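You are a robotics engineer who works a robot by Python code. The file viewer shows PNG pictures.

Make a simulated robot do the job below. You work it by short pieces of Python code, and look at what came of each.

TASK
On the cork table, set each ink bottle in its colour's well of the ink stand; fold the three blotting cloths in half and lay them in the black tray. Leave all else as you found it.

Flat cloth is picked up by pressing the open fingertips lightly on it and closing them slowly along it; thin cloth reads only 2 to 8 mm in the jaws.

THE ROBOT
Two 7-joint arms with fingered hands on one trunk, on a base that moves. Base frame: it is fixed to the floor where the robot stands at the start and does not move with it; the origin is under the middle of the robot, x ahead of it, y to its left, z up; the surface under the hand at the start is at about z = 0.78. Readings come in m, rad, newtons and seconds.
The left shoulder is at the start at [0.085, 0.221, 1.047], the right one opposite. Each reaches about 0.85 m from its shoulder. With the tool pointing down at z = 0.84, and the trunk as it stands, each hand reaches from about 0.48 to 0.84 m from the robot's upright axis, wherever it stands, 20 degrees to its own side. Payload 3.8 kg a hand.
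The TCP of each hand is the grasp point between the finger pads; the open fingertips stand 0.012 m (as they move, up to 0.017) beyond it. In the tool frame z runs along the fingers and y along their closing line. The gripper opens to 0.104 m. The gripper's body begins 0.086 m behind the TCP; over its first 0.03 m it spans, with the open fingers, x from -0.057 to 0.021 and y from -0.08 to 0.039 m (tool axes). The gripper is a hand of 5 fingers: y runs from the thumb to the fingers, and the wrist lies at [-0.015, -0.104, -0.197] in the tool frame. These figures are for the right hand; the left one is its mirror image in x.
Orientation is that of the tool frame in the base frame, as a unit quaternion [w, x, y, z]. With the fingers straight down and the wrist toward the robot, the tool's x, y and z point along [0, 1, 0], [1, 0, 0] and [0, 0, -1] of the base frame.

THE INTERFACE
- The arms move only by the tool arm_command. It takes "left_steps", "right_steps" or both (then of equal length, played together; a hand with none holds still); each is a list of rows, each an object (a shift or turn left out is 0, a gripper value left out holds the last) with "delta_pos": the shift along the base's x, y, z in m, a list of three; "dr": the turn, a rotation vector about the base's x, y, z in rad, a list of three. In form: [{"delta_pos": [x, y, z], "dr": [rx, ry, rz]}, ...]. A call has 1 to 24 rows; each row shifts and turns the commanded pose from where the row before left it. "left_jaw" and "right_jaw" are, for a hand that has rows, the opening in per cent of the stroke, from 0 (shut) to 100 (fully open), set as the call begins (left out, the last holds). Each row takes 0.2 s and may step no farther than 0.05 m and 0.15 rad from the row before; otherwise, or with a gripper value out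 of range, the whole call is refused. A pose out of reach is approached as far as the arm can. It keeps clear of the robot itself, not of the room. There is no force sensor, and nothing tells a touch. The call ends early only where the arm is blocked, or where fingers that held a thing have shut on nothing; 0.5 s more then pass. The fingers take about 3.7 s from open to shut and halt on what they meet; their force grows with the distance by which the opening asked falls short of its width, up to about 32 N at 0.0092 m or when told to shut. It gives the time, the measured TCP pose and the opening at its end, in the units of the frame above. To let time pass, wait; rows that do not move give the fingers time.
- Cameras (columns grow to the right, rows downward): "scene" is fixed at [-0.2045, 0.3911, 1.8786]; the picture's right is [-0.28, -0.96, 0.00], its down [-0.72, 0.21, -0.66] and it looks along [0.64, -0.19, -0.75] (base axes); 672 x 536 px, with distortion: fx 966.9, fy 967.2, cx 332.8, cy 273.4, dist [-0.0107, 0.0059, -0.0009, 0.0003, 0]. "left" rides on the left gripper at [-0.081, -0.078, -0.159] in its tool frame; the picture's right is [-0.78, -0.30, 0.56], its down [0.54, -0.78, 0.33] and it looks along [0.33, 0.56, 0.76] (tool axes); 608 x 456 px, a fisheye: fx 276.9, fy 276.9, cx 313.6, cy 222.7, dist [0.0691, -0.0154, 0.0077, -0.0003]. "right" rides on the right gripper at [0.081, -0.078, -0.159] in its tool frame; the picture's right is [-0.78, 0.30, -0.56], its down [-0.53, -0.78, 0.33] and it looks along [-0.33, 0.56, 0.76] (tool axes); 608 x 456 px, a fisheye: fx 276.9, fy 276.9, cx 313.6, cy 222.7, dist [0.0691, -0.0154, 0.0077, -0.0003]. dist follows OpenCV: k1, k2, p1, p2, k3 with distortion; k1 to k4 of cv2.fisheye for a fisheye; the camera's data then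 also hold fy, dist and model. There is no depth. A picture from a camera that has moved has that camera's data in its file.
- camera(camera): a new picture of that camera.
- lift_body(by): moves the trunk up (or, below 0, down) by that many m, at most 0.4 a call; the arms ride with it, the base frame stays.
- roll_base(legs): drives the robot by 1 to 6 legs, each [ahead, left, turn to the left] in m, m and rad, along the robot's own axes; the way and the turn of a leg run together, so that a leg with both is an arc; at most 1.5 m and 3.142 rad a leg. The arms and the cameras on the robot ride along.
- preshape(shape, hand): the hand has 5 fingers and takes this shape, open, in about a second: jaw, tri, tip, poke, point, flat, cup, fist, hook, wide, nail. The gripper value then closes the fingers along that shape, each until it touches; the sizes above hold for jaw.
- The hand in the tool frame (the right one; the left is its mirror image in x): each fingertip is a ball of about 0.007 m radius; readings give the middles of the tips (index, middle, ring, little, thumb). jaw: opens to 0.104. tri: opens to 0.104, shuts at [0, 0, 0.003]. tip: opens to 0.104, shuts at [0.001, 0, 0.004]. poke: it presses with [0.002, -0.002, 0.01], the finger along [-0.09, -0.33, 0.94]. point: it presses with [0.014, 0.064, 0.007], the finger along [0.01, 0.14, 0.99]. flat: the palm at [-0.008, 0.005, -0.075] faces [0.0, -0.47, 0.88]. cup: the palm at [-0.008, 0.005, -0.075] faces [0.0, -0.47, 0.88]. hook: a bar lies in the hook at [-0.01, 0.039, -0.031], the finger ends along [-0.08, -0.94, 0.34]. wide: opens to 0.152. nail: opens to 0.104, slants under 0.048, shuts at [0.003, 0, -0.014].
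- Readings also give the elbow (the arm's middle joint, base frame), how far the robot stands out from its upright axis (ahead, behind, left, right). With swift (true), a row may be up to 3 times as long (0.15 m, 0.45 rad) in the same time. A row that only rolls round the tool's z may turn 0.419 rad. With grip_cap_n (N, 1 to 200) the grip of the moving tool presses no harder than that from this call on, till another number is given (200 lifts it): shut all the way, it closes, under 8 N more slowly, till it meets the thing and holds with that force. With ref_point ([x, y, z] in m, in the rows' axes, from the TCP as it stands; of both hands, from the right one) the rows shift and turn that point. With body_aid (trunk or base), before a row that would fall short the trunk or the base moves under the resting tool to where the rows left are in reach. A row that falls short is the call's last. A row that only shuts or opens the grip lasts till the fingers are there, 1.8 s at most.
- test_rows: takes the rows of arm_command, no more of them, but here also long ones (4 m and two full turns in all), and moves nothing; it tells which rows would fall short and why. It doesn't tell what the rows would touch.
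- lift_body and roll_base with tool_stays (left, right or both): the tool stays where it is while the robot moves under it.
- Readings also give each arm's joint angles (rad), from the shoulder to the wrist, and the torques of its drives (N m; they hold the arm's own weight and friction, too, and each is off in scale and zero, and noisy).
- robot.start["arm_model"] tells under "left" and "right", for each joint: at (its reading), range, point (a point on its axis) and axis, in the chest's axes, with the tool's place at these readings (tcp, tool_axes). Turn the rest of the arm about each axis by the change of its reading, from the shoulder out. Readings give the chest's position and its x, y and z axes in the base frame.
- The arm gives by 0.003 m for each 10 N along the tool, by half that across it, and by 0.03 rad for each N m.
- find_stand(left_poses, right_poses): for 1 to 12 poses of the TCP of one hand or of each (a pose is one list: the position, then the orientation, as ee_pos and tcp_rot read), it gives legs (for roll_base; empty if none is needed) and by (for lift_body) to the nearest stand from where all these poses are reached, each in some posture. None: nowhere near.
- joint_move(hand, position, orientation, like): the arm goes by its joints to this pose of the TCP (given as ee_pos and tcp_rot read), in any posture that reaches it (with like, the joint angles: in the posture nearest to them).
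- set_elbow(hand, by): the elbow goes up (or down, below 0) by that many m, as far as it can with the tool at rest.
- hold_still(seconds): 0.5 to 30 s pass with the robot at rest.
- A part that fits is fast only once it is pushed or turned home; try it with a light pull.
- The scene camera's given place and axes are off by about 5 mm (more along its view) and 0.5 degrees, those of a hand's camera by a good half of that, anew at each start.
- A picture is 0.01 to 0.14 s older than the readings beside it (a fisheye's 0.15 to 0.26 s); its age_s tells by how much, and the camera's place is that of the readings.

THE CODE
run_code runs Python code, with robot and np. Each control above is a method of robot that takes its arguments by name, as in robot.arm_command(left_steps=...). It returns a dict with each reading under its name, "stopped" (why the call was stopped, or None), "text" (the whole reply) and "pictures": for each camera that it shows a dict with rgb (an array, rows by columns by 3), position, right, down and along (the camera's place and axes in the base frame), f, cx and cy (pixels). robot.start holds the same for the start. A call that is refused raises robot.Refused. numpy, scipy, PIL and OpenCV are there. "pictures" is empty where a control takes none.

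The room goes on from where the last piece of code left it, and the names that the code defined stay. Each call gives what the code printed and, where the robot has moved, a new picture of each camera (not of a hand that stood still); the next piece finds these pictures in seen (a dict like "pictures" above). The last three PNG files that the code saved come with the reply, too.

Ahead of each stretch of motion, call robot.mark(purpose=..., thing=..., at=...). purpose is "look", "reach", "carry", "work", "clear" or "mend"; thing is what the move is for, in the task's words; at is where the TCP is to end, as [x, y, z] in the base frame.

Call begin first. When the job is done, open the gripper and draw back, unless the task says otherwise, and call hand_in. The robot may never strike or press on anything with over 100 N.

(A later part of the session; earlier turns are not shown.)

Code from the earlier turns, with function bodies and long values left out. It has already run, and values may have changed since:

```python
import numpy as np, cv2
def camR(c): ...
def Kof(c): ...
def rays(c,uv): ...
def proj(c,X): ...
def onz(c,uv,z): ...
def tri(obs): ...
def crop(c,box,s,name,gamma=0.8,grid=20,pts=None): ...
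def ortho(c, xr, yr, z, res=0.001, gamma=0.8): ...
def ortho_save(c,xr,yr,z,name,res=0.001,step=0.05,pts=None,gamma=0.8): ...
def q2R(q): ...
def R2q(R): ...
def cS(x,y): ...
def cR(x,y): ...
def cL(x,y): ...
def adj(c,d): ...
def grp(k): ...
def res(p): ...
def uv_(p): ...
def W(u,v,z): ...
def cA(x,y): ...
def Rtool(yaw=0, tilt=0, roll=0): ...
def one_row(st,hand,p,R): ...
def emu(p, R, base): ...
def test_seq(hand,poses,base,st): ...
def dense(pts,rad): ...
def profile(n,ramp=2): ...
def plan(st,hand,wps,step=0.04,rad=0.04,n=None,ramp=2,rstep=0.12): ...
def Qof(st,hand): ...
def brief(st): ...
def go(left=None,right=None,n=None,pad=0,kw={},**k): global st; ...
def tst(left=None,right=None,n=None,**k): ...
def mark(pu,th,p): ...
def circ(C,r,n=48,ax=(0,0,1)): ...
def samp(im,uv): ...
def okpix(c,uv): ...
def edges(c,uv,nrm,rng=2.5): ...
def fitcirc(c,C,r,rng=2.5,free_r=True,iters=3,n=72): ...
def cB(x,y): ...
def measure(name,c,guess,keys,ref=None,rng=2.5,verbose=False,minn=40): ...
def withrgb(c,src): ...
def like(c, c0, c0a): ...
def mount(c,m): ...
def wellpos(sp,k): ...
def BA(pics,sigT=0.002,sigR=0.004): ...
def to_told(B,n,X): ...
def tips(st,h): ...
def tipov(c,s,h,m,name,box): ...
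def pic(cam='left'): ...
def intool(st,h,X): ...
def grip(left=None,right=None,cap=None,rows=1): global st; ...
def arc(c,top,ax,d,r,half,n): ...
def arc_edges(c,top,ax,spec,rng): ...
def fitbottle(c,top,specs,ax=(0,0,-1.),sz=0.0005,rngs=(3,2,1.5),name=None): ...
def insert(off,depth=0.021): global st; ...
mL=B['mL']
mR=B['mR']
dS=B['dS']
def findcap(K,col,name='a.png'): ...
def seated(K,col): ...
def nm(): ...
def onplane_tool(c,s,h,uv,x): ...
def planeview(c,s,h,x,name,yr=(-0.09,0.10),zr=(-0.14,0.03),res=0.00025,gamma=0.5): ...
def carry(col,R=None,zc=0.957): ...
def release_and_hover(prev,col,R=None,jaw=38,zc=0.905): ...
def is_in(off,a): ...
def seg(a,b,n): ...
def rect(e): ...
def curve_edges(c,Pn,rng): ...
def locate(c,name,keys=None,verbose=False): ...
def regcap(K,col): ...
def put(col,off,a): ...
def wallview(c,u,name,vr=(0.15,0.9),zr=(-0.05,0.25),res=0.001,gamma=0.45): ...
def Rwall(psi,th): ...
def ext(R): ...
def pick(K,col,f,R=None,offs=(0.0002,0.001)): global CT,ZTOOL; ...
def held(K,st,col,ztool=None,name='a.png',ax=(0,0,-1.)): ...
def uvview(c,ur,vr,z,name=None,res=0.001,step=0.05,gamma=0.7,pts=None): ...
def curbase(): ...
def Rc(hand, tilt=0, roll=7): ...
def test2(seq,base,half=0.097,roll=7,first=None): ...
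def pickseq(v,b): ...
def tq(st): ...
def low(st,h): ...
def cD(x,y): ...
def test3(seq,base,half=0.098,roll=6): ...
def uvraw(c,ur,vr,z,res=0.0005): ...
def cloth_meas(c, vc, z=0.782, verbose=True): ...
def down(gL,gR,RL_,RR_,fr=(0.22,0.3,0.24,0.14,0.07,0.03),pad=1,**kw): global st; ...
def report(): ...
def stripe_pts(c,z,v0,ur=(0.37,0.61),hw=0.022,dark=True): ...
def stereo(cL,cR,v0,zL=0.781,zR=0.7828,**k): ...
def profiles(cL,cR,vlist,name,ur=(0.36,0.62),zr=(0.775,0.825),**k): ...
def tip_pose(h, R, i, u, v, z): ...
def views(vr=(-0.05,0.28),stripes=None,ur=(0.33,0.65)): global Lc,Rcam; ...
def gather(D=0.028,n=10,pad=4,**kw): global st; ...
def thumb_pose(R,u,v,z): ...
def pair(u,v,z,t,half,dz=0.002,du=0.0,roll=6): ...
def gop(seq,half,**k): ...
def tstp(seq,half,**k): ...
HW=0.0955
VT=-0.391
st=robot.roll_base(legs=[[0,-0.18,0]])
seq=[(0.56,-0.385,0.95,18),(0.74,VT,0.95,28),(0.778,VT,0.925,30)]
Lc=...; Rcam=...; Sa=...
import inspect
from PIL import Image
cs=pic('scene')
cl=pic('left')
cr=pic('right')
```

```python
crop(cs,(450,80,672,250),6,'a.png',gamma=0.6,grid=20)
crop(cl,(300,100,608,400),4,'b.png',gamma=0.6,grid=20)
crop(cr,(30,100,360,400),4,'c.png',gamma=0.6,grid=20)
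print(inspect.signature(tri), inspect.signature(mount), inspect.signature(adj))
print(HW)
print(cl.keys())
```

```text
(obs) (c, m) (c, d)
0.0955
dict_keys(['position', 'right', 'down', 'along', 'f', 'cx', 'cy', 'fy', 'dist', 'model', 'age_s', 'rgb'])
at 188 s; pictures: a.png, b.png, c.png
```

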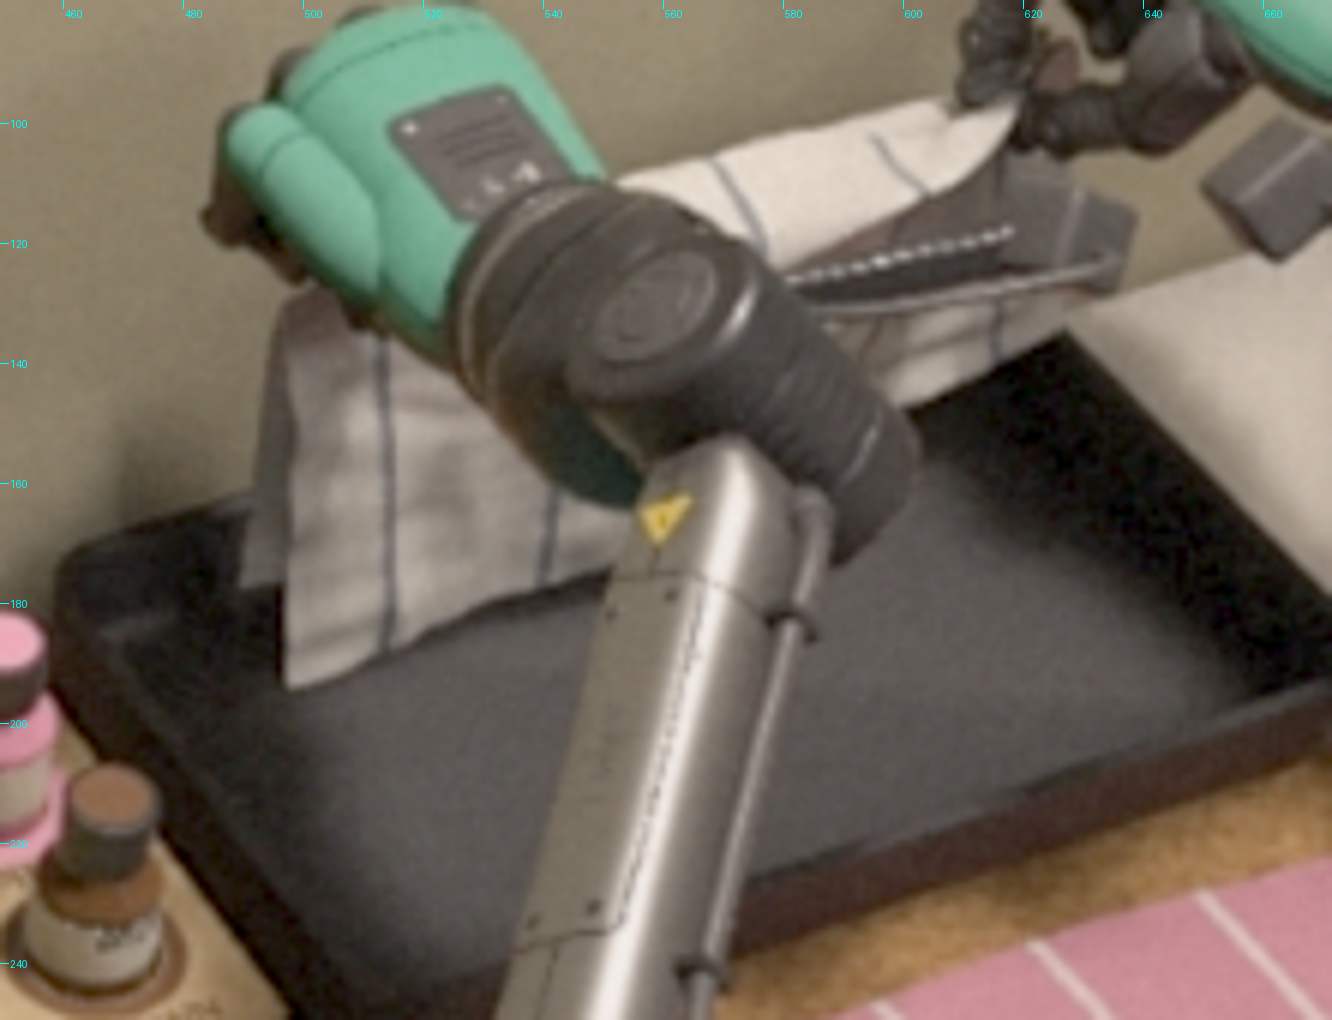

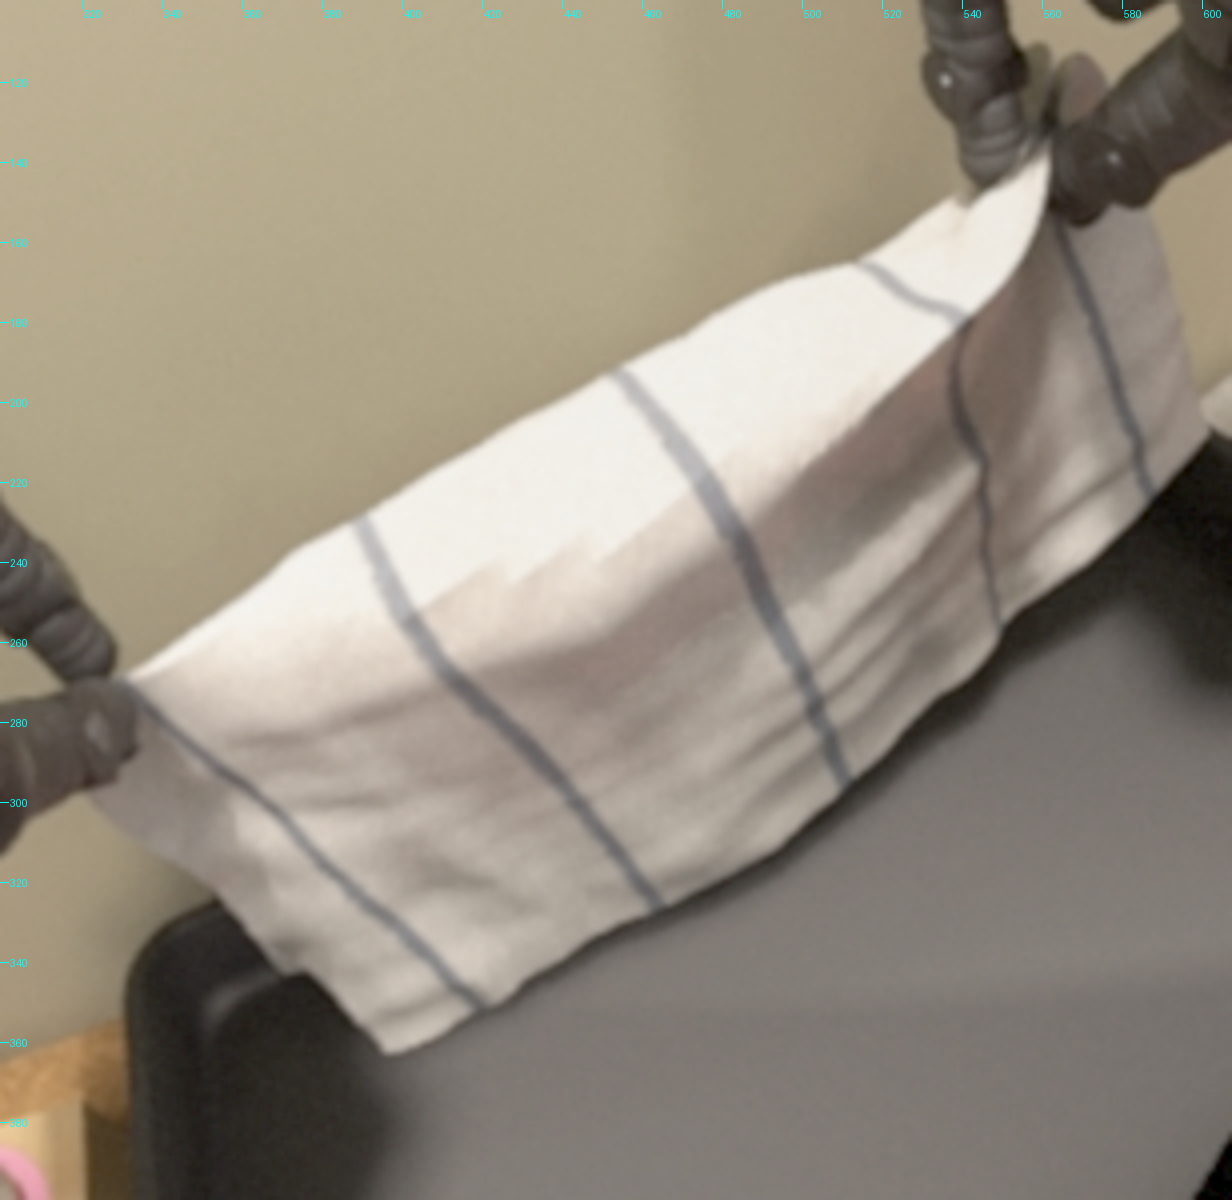

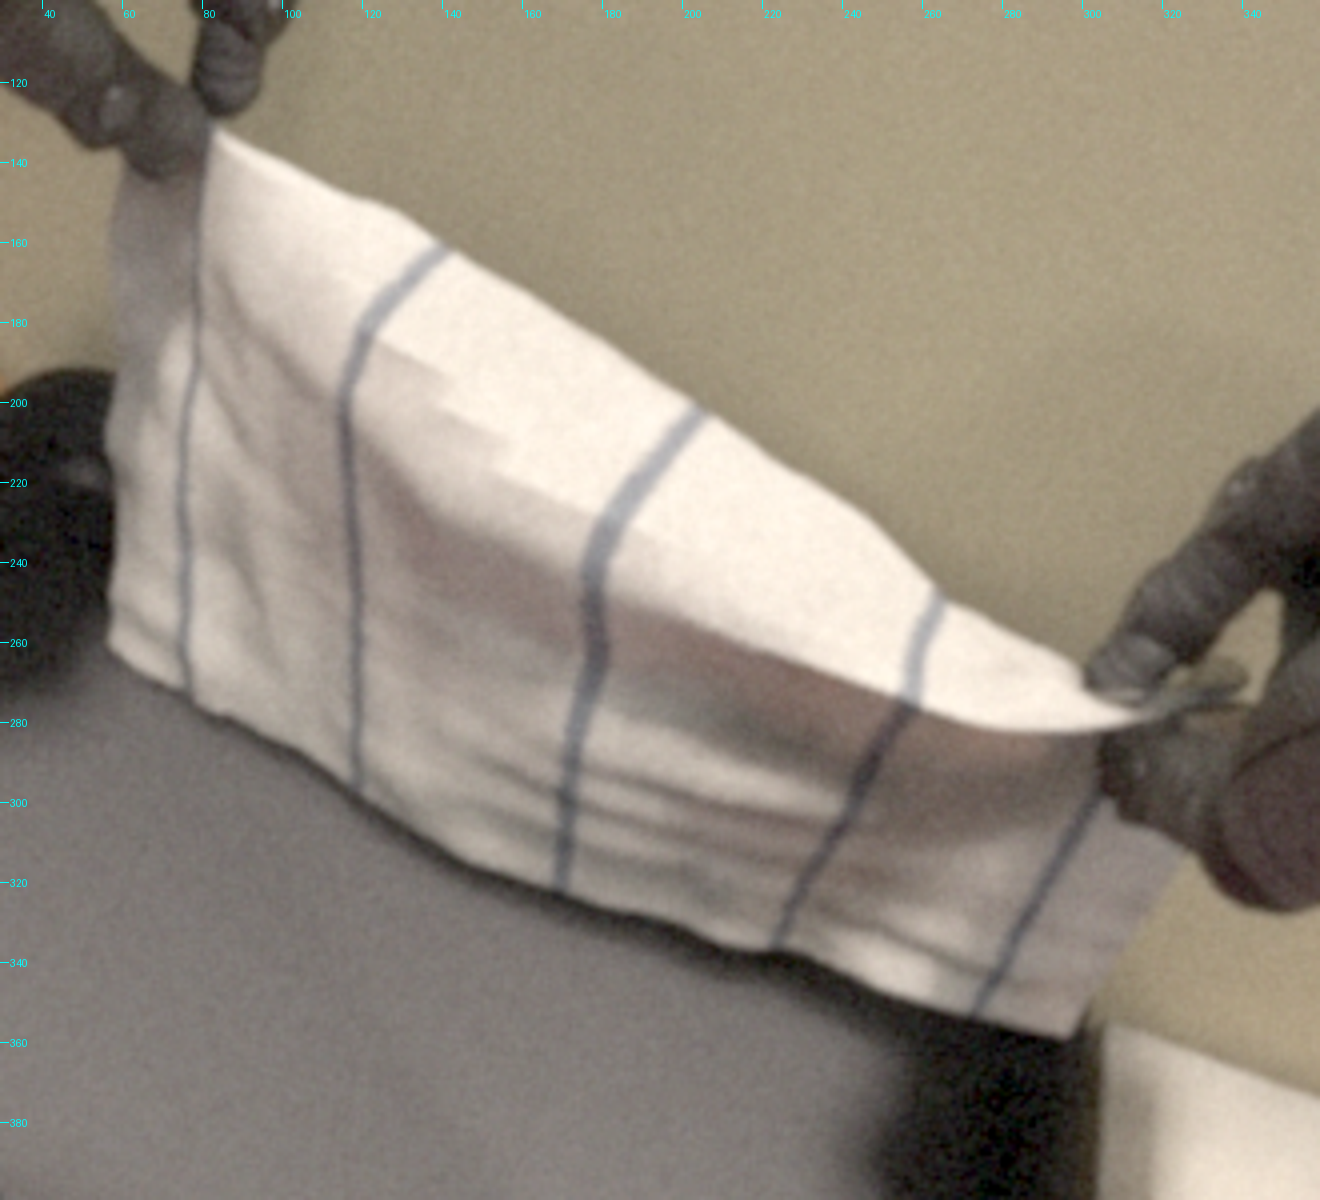

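```python
CL=mount(cl,mL); CR=mount(cr,mR); CS=adj(cs,dS)
P={'nl':[(CL,(397,363.3)),(CR,(57,261.3)),(CS,(498,194.7))],
's1':[(CL,(421.3,352)),(CR,(77,274.3)),(CS,(514.2,188.8))],
's2':[(CL,(465,327)),(CR,(120,298.8)),(CS,(540.5,177.2))],
's3':[(CL,(512,295)),(CR,(170.8,323.3))],
's4':[(CL,(550,258)),(CR,(224.3,337.5))],
's5':[(CL,(587.5,224.3)),(CR,(274.3,354.3)),(CS,(616,140.3))],
'nr':[(CL,(602.5,208.8)),(CR,(297.5,359.5))],
'fl':[(CL,(370.8,343.5)),(CR,(56.3,211.3)),(CS,(490,177.5))]}
for k,o in P.items():
    try:
        r=tri(o); print(k, r if not isinstance(r,tuple) else (np.round(uv_(r[0]),4),np.round(r[1],4)))
    except Exception as e:
        r=tri([(c,*p) for c,p in o]); print(k,(np.round(uv_(r[0]),4),np.round(r[1],4)))
```

```text
nl (array([[ 0.7759, -0.2916,  0.7822]]), array([0.0049, 0.0058, 0.0014]))
s1 (array([[ 0.7729, -0.3193,  0.7881]]), array([0.0048, 0.0061, 0.0019]))
s2 (array([[ 0.7721, -0.3676,  0.7955]]), array([0.0042, 0.0051, 0.0012]))
s3 (array([[ 0.7673, -0.4179,  0.8113]]), array([0.0038, 0.0038]))
s4 (array([[ 0.7753, -0.4654,  0.8166]]), array([0.004, 0.004]))
s5 (array([[ 0.7806, -0.5165,  0.8165]]), array([0.0033, 0.0042, 0.0013]))
nr (array([[ 0.7787, -0.5363,  0.8256]]), array([0.004, 0.004]))
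fl (array([[ 0.7869, -0.278 ,  0.821 ]]), array([0.0094, 0.0126, 0.005 ]))
at 188 s; pictures: none, as the robot has not moved
```

```python
import dis
VC=-0.375
seq=[(0.787,VC,0.927,32),(0.785,VC,0.915,32),(0.779,VC,0.905,31)]
print([np.round(uv_(p[0]),4) for p in pair(0.785,VC,0.915,32,HW)])
print(tstp(seq,HW))
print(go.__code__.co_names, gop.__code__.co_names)
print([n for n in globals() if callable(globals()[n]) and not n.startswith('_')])
```

```text
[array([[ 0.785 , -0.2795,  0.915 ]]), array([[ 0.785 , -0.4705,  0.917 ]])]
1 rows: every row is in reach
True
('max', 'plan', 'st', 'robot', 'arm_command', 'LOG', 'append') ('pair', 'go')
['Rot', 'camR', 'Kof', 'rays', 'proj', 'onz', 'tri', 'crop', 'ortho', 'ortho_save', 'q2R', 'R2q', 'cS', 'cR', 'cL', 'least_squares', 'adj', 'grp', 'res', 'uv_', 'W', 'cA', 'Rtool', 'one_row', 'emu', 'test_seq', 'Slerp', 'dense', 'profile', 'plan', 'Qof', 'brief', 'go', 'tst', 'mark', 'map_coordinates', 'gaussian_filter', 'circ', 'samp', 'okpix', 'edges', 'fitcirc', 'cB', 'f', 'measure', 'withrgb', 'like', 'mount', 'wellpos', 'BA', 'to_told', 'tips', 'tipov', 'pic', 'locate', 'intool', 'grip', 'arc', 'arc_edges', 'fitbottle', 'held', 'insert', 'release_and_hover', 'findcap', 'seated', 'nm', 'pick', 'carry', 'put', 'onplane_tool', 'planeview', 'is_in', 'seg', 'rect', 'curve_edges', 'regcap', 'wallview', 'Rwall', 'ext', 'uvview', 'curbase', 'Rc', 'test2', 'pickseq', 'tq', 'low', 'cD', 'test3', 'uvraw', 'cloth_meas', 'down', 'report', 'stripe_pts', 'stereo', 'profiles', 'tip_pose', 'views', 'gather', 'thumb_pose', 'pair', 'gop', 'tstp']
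at 188 s; pictures: scene
```

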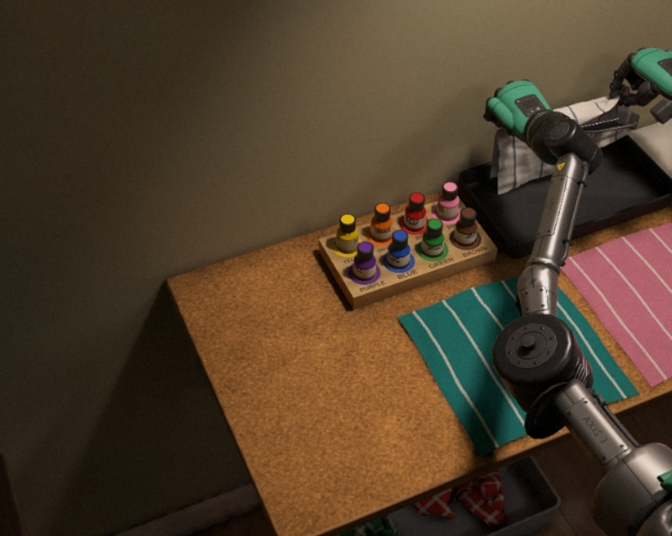

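```python
mark('carry','white blotting cloth',W(0.68,VC+HW,0.825))
gop([(0.786,VC,0.927,32),(0.784,VC,0.915,32),(0.778,VC,0.903,31)],HW,step=0.006,pad=2)
brief(st)
def look3(sbox=(450,80,672,260),lbox=(280,100,608,440),rbox=(0,100,340,440),g=0.6):
    global cs,cl,cr,CL,CR,CS
    cs=pic('scene'); cl=pic('left'); cr=pic('right')
    CL=mount(cl,mL); CR=mount(cr,mR); CS=adj(cs,dS)
    crop(cs,sbox,5,'a.png',gamma=g,grid=20)
    crop(cl,lbox,3,'b.png',gamma=g,grid=20)
    crop(cr,rbox,3,'c.png',gamma=g,grid=20)
look3()
```

```text
t 190.4 stopped None
left xyz [ 0.8067 -0.178   0.9034] uvz [ 0.7773 -0.2796  0.9034] w 0.0019 zaxis [ 0.5181 -0.0373 -0.8545] j [1.545, 0.148, -1.114, 0.981, 0.253, -0.834, 1.014]
right xyz [ 0.8318 -0.3677  0.9064] uvz [ 0.778  -0.471   0.9064] w 0.0019 zaxis [ 0.496   0.168  -0.8519] j [1.45, 0.546, -0.988, 1.185, 0.524, -0.702, 0.728]
at 191 s; pictures: scene, right, left, a.png, b.png, c.png
```

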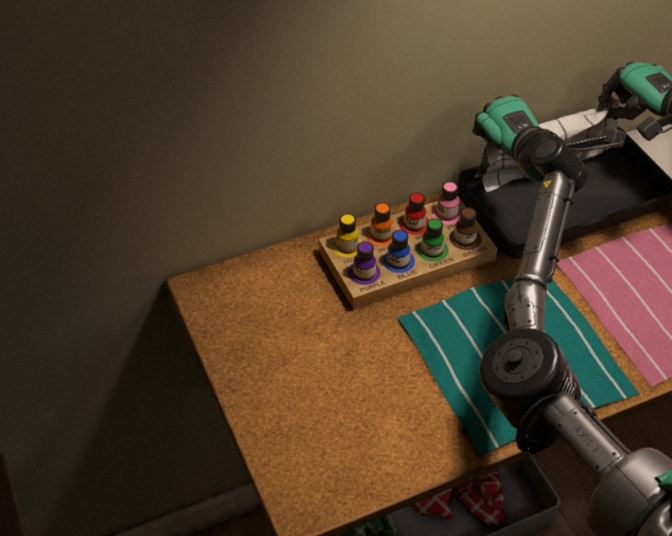

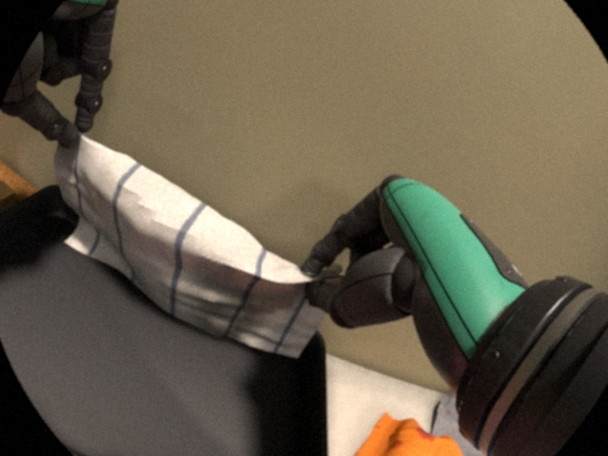

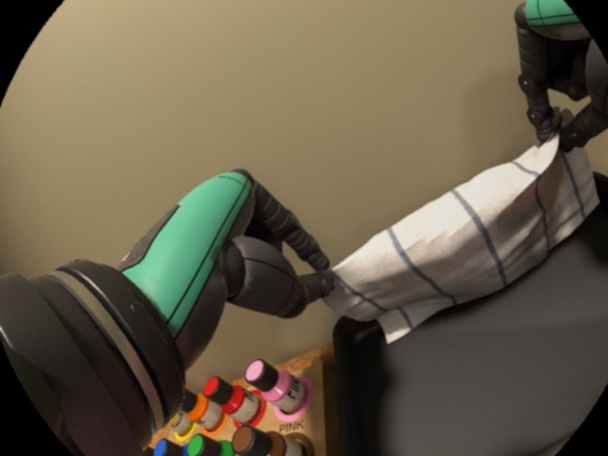

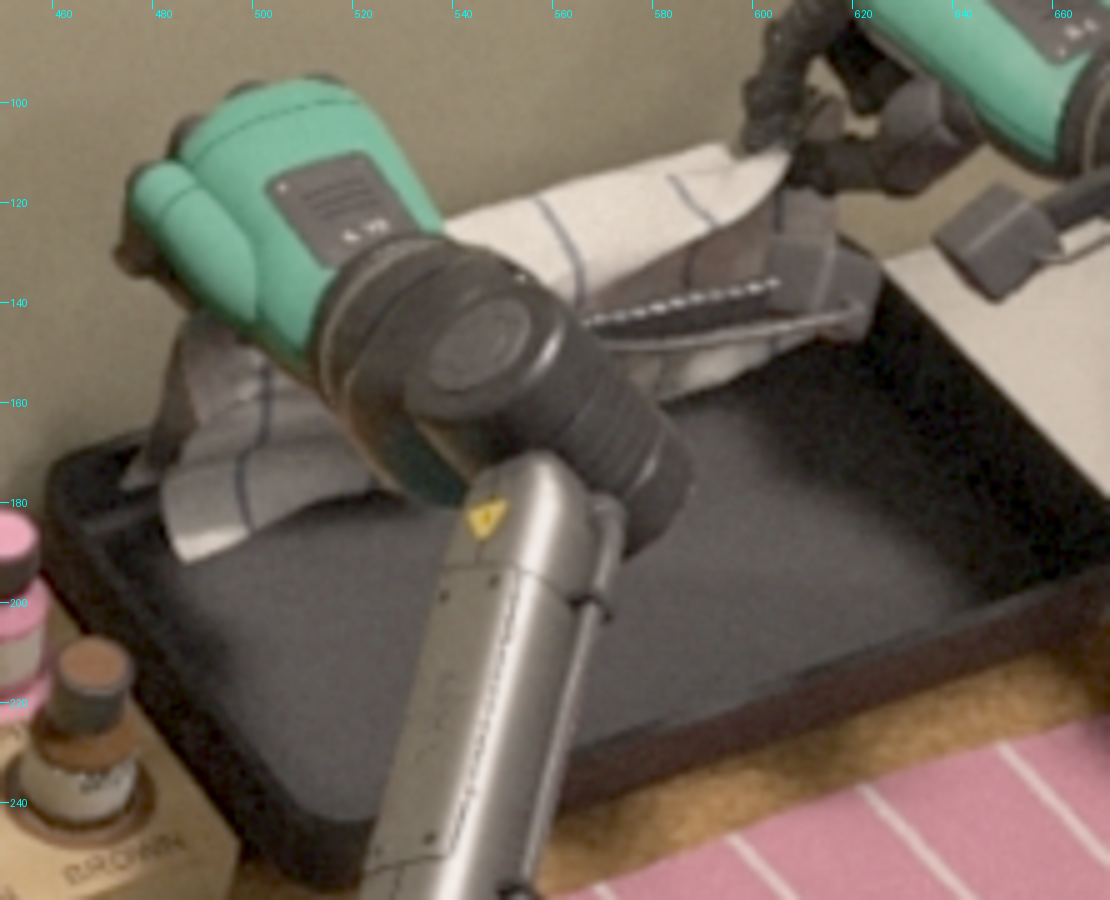

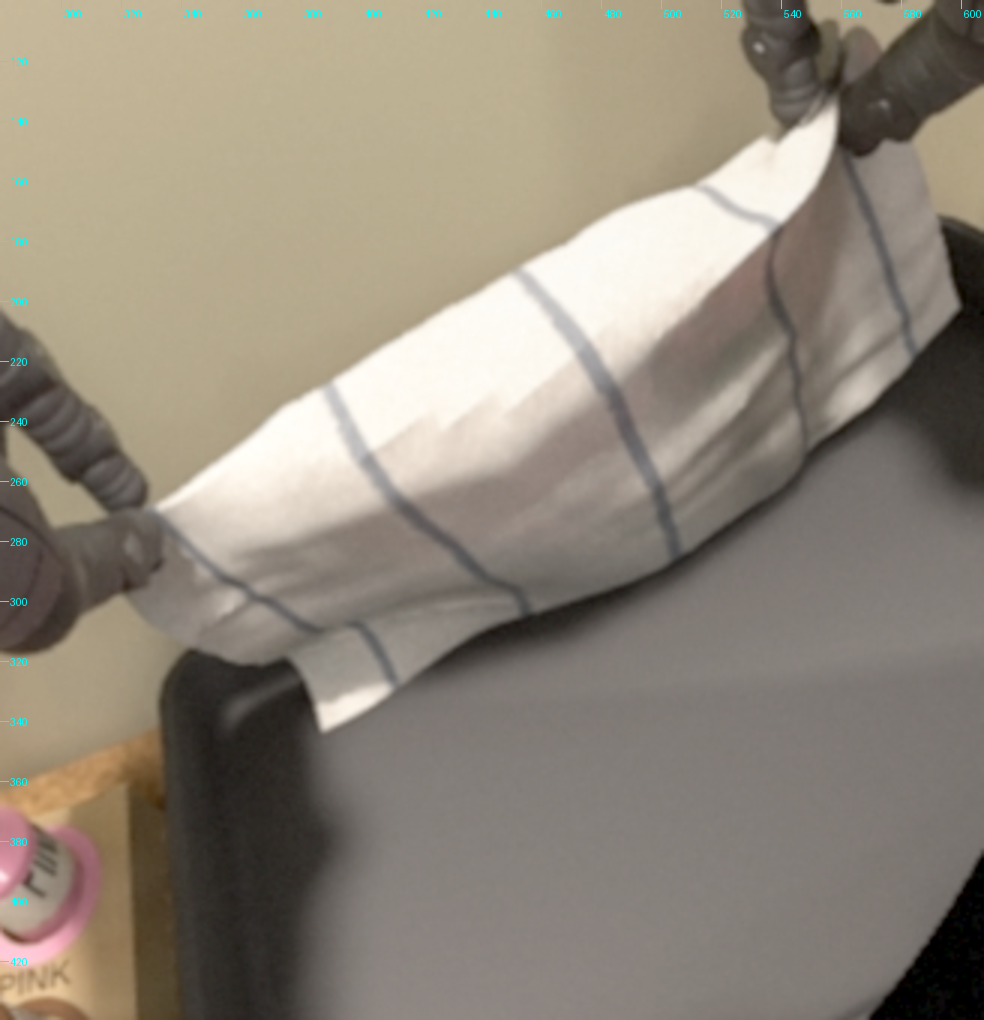

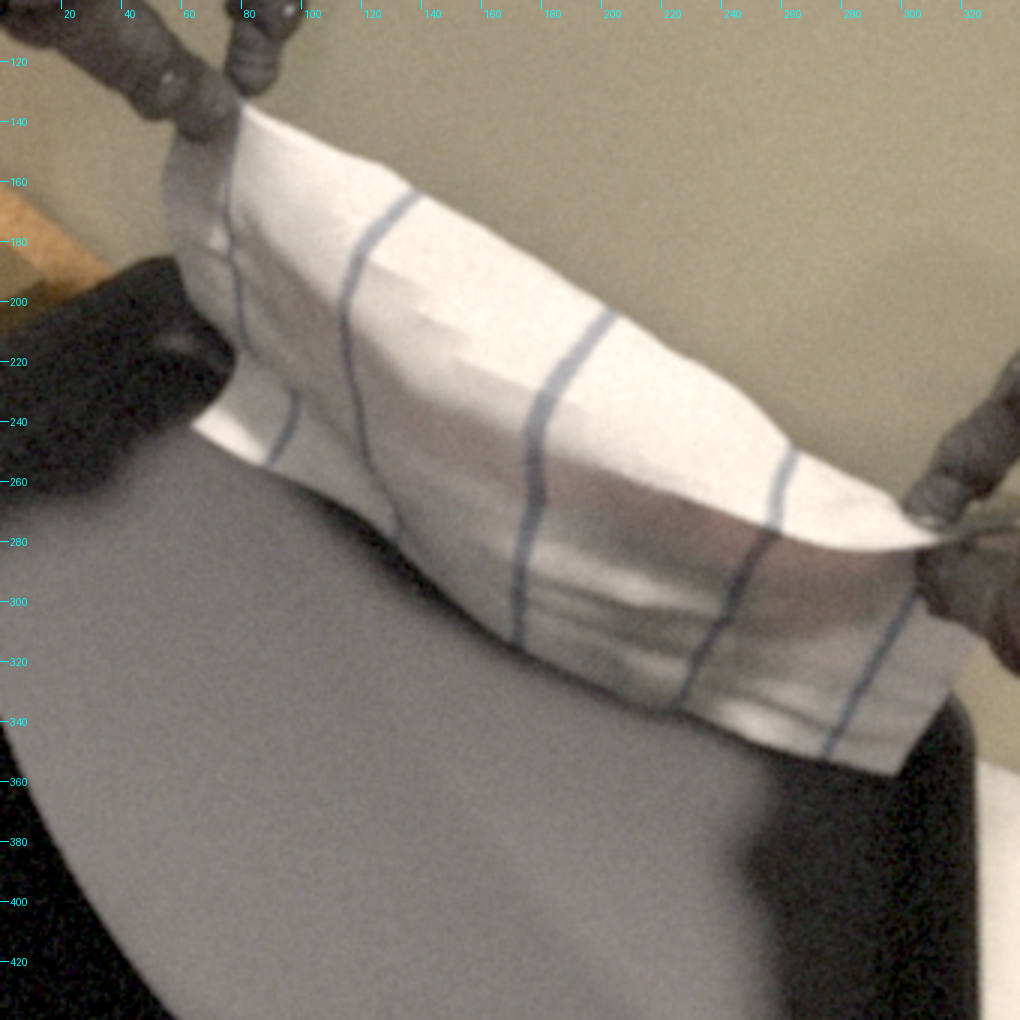

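```python
def T3(name,**o):
    obs=[({'l':CL,'r':CR,'s':CS}[k],p) for k,p in o.items()]
    r=tri(obs); print(name,np.round(uv_(r[0]),4),np.round(r[1],4)); return uv_(r[0]).ravel()
T3('nl',l=(387.7,344),r=(64,241.7),s=(487,192.4))
T3('s1',l=(411.7,329),r=(89.3,255),s=(500,185.6))
T3('s1 bulge',l=(398,307),r=(99,232))
T3('s2',l=(456.3,304.7),r=(134,278.3))
T3('s3',l=(506.7,286),r=(173.3,316.7))
T3('s4',l=(548.3,249.3),r=(226.7,336.7))
T3('s5',l=(584.3,217.7),r=(274.7,353))
T3('nr',l=(600.3,202.3),r=(298.3,358.3))
for z in [0.785,0.795,0.805,0.815,0.825]:
    print(z,np.round(uv_(onz(CS,[(474,177.6)],z)),4))
```

```text
nl [[ 0.7877 -0.2773  0.7836]] [0.0049 0.0065 0.0021]
s1 [[ 0.7923 -0.3048  0.7835]] [0.0049 0.0059 0.0014]
s1 bulge [[ 0.7985 -0.3068  0.8136]] [0.004 0.004]
s2 [[ 0.7848 -0.3548  0.7983]] [0.0063 0.0063]
s3 [[ 0.7762 -0.4015  0.7928]] [0.0041 0.0041]
s4 [[ 0.7793 -0.4512  0.7988]] [0.0032 0.0032]
s5 [[ 0.7793 -0.4967  0.8053]] [0.0032 0.0032]
nr [[ 0.7799 -0.5193  0.8092]] [0.0039 0.0039]
0.785 [[ 0.8234 -0.273   0.785 ]]
0.795 [[ 0.8143 -0.2667  0.795 ]]
0.805 [[ 0.8053 -0.2603  0.805 ]]
0.815 [[ 0.7963 -0.254   0.815 ]]
0.825 [[ 0.7872 -0.2476  0.825 ]]
at 191 s; pictures: none, as the robot has not moved
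```

```python
def LR(l,r,roll=6):
    return (W(*l[:3]),Rc('left',l[3],roll)),(W(*r[:3]),Rc('right',r[3],roll))
def golr(seq,**k):
    ps=[LR(l,r) for l,r in seq]
    return go(left=[p[0] for p in ps],right=[p[1] for p in ps],**k)
golr([((0.735,-0.282,0.903,28),(0.776,-0.469,0.902,31))],step=0.008,pad=2)
brief(st); look3()
```

```text
t 192.8 stopped None
left xyz [ 0.7657 -0.1859  0.9031] uvz [ 0.7357 -0.2822  0.9031] w 0.0019 zaxis [ 0.4824 -0.0497 -0.8745] j [1.503, 0.25, -1.121, 1.23, 0.276, -0.99, 1.061]
right xyz [ 0.8298 -0.3663  0.9017] uvz [ 0.7762 -0.4693  0.9017] w 0.0019 zaxis [ 0.496   0.168  -0.8519] j [1.438, 0.546, -0.986, 1.194, 0.51, -0.7, 0.74]
at 193 s; pictures: scene, right, left, a.png, b.png, c.png
```

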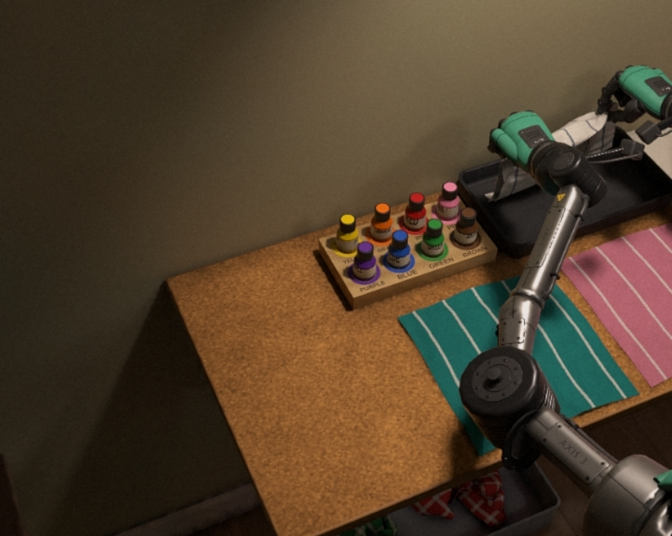

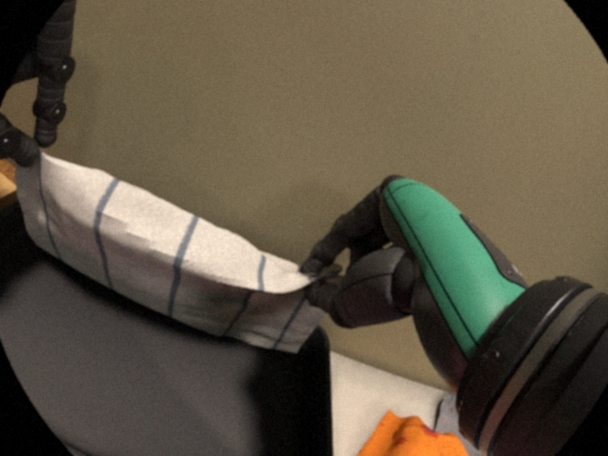

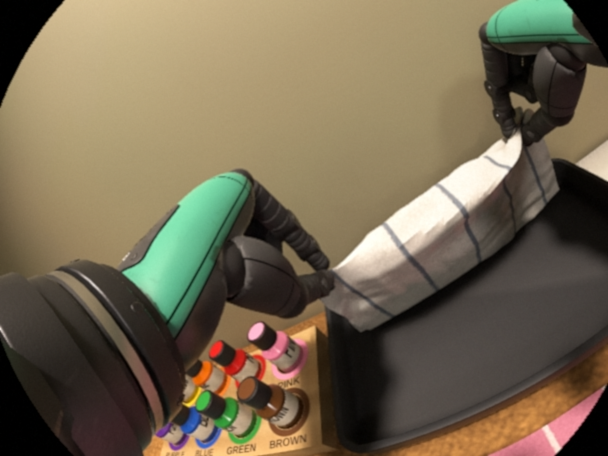

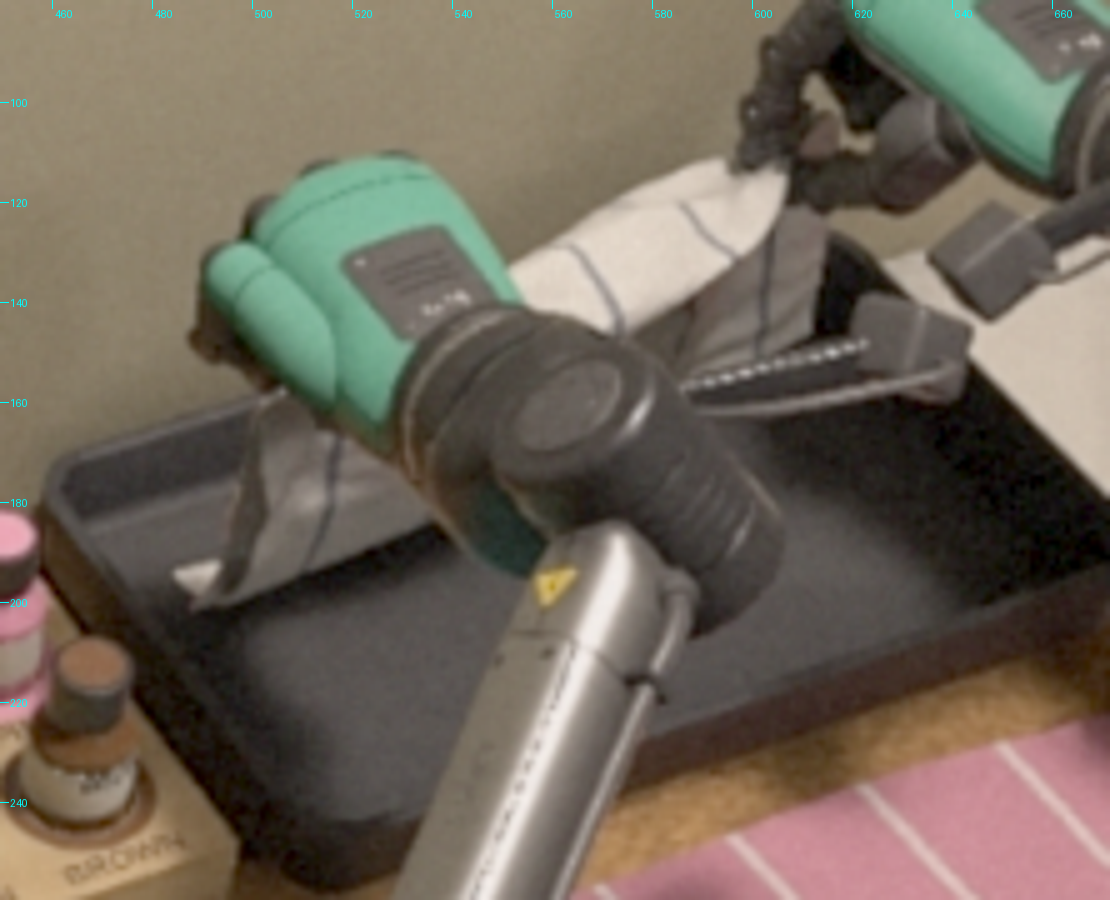

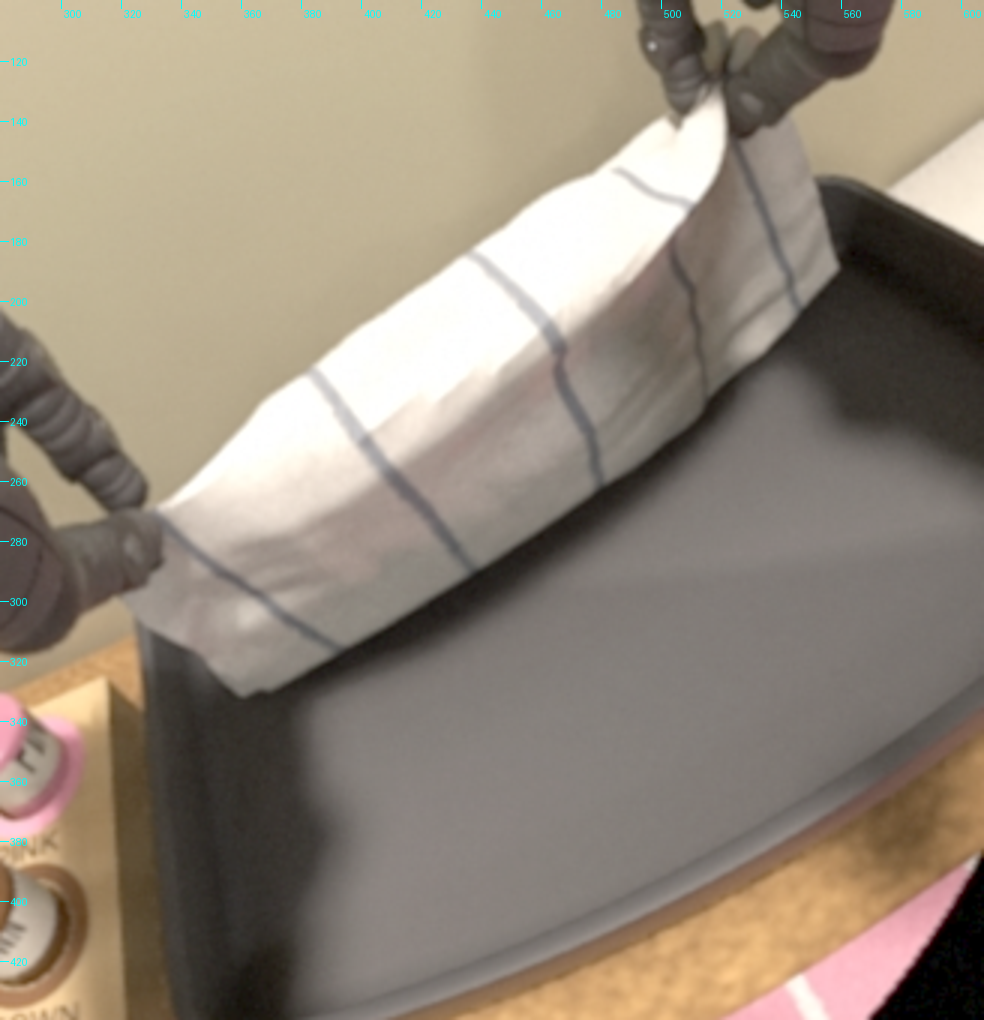

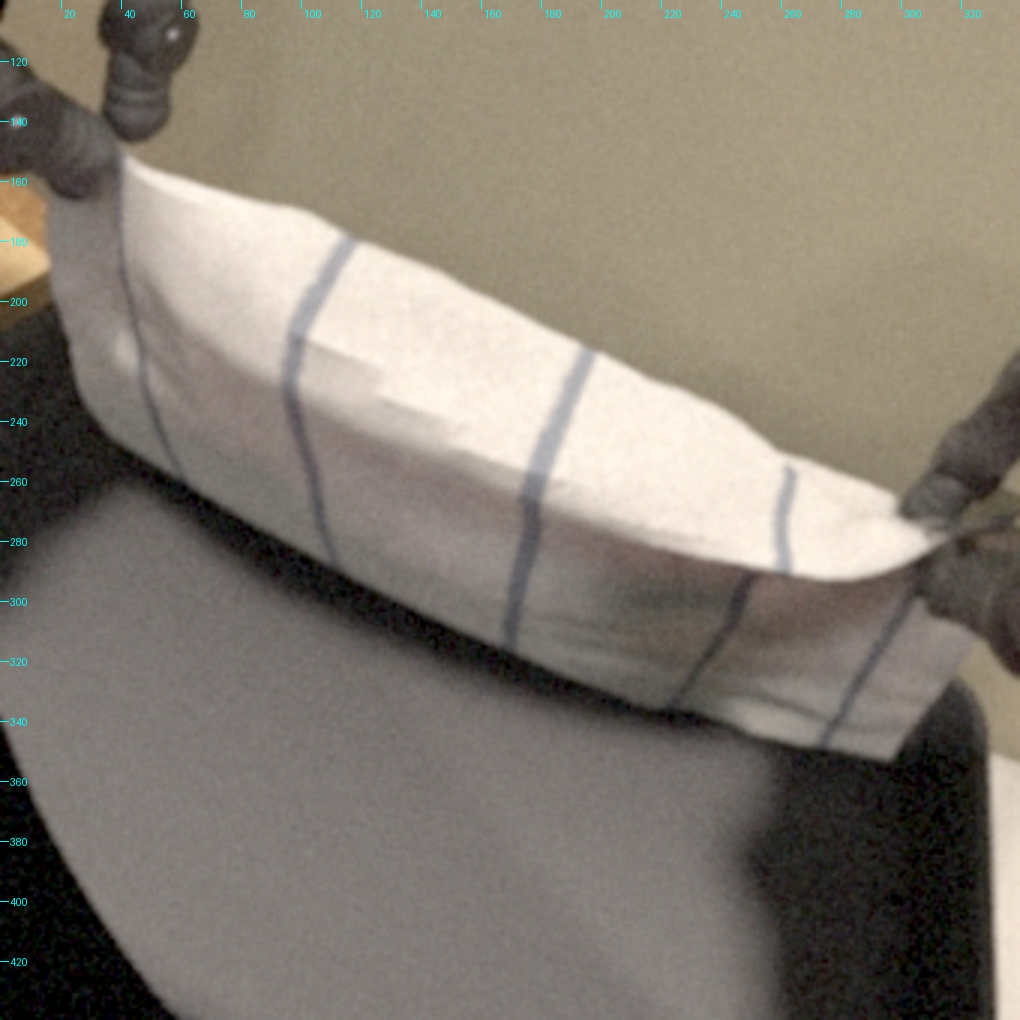

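```python
print('nl',np.round(uv_(onz(CS,[(484.4,194.8)],0.784)),4))
for z in [0.79,0.8,0.81]:
    print(z,np.round(uv_(onz(CS,[(487.6,201.6)],z)),4))
T3('fl',l=(361,332),s=(487.6,201.6))
T3('s5',l=(547,203.3),r=(274,349))
T3('nr',l=(560,189.3),r=(297.3,353.3))
T3('s4',l=(515.3,233),r=(223,336))
crop(cs,(470,150,550,215),14,'a.png',gamma=0.55,grid=10)
```

```text
nl [[ 0.7815 -0.2689  0.784 ]]
0.79 [[ 0.7605 -0.262   0.79  ]]
0.8 [[ 0.752  -0.2557  0.8   ]]
0.81 [[ 0.7435 -0.2494  0.81  ]]
fl [[ 0.7594 -0.2619  0.7893]] [0.0013 0.0013]
s5 [[ 0.7905 -0.5003  0.7891]] [0.0034 0.0034]
nr [[ 0.7994 -0.5286  0.7861]] [0.0034 0.0034]
s4 [[ 0.7807 -0.4484  0.7885]] [0.0033 0.0033]
at 193 s; pictures: a.png
```

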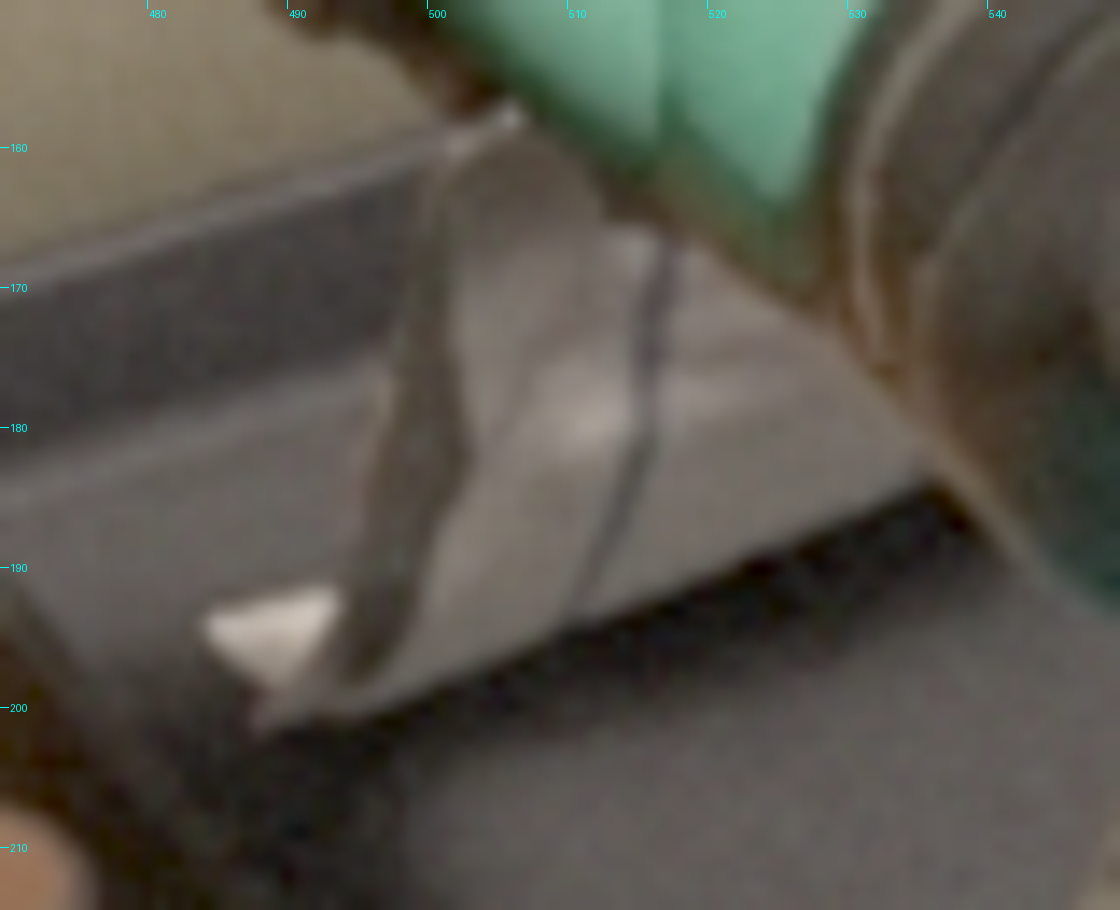

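```python
seq=[((0.751,-0.284,0.903,28),(0.766,-0.473,0.898,30)),
     ((0.729,-0.285,0.882,26),(0.742,-0.475,0.879,27)),
     ((0.701,-0.286,0.856,22),(0.714,-0.476,0.854,23)),
     ((0.677,-0.286,0.827,18),(0.689,-0.476,0.828,18))]
ps=[LR(l,r) for l,r in seq]
print(tst(left=[p[0] for p in ps],right=[p[1] for p in ps],step=0.009))
golr(seq,step=0.009,pad=2)
brief(st); look3(sbox=(450,100,672,280),lbox=(280,60,608,400),rbox=(0,60,340,400))
```

```text
16 rows: every row is in reach
True
t 196.5 stopped None
left xyz [ 0.7079 -0.1971  0.8265] uvz [ 0.6769 -0.2859  0.8265] w 0.0019 zaxis [ 0.3162 -0.0605 -0.9468] j [1.391, 0.304, -1.152, 1.388, 0.339, -1.127, 1.091]
right xyz [ 0.7439 -0.384   0.8279] uvz [ 0.6887 -0.4759  0.8279] w 0.0019 zaxis [ 0.2928  0.1457 -0.945 ] j [1.306, 0.735, -1.014, 1.508, 0.62, -0.897, 0.806]
at 197 s; pictures: scene, right, left, a.png, b.png, c.png
```

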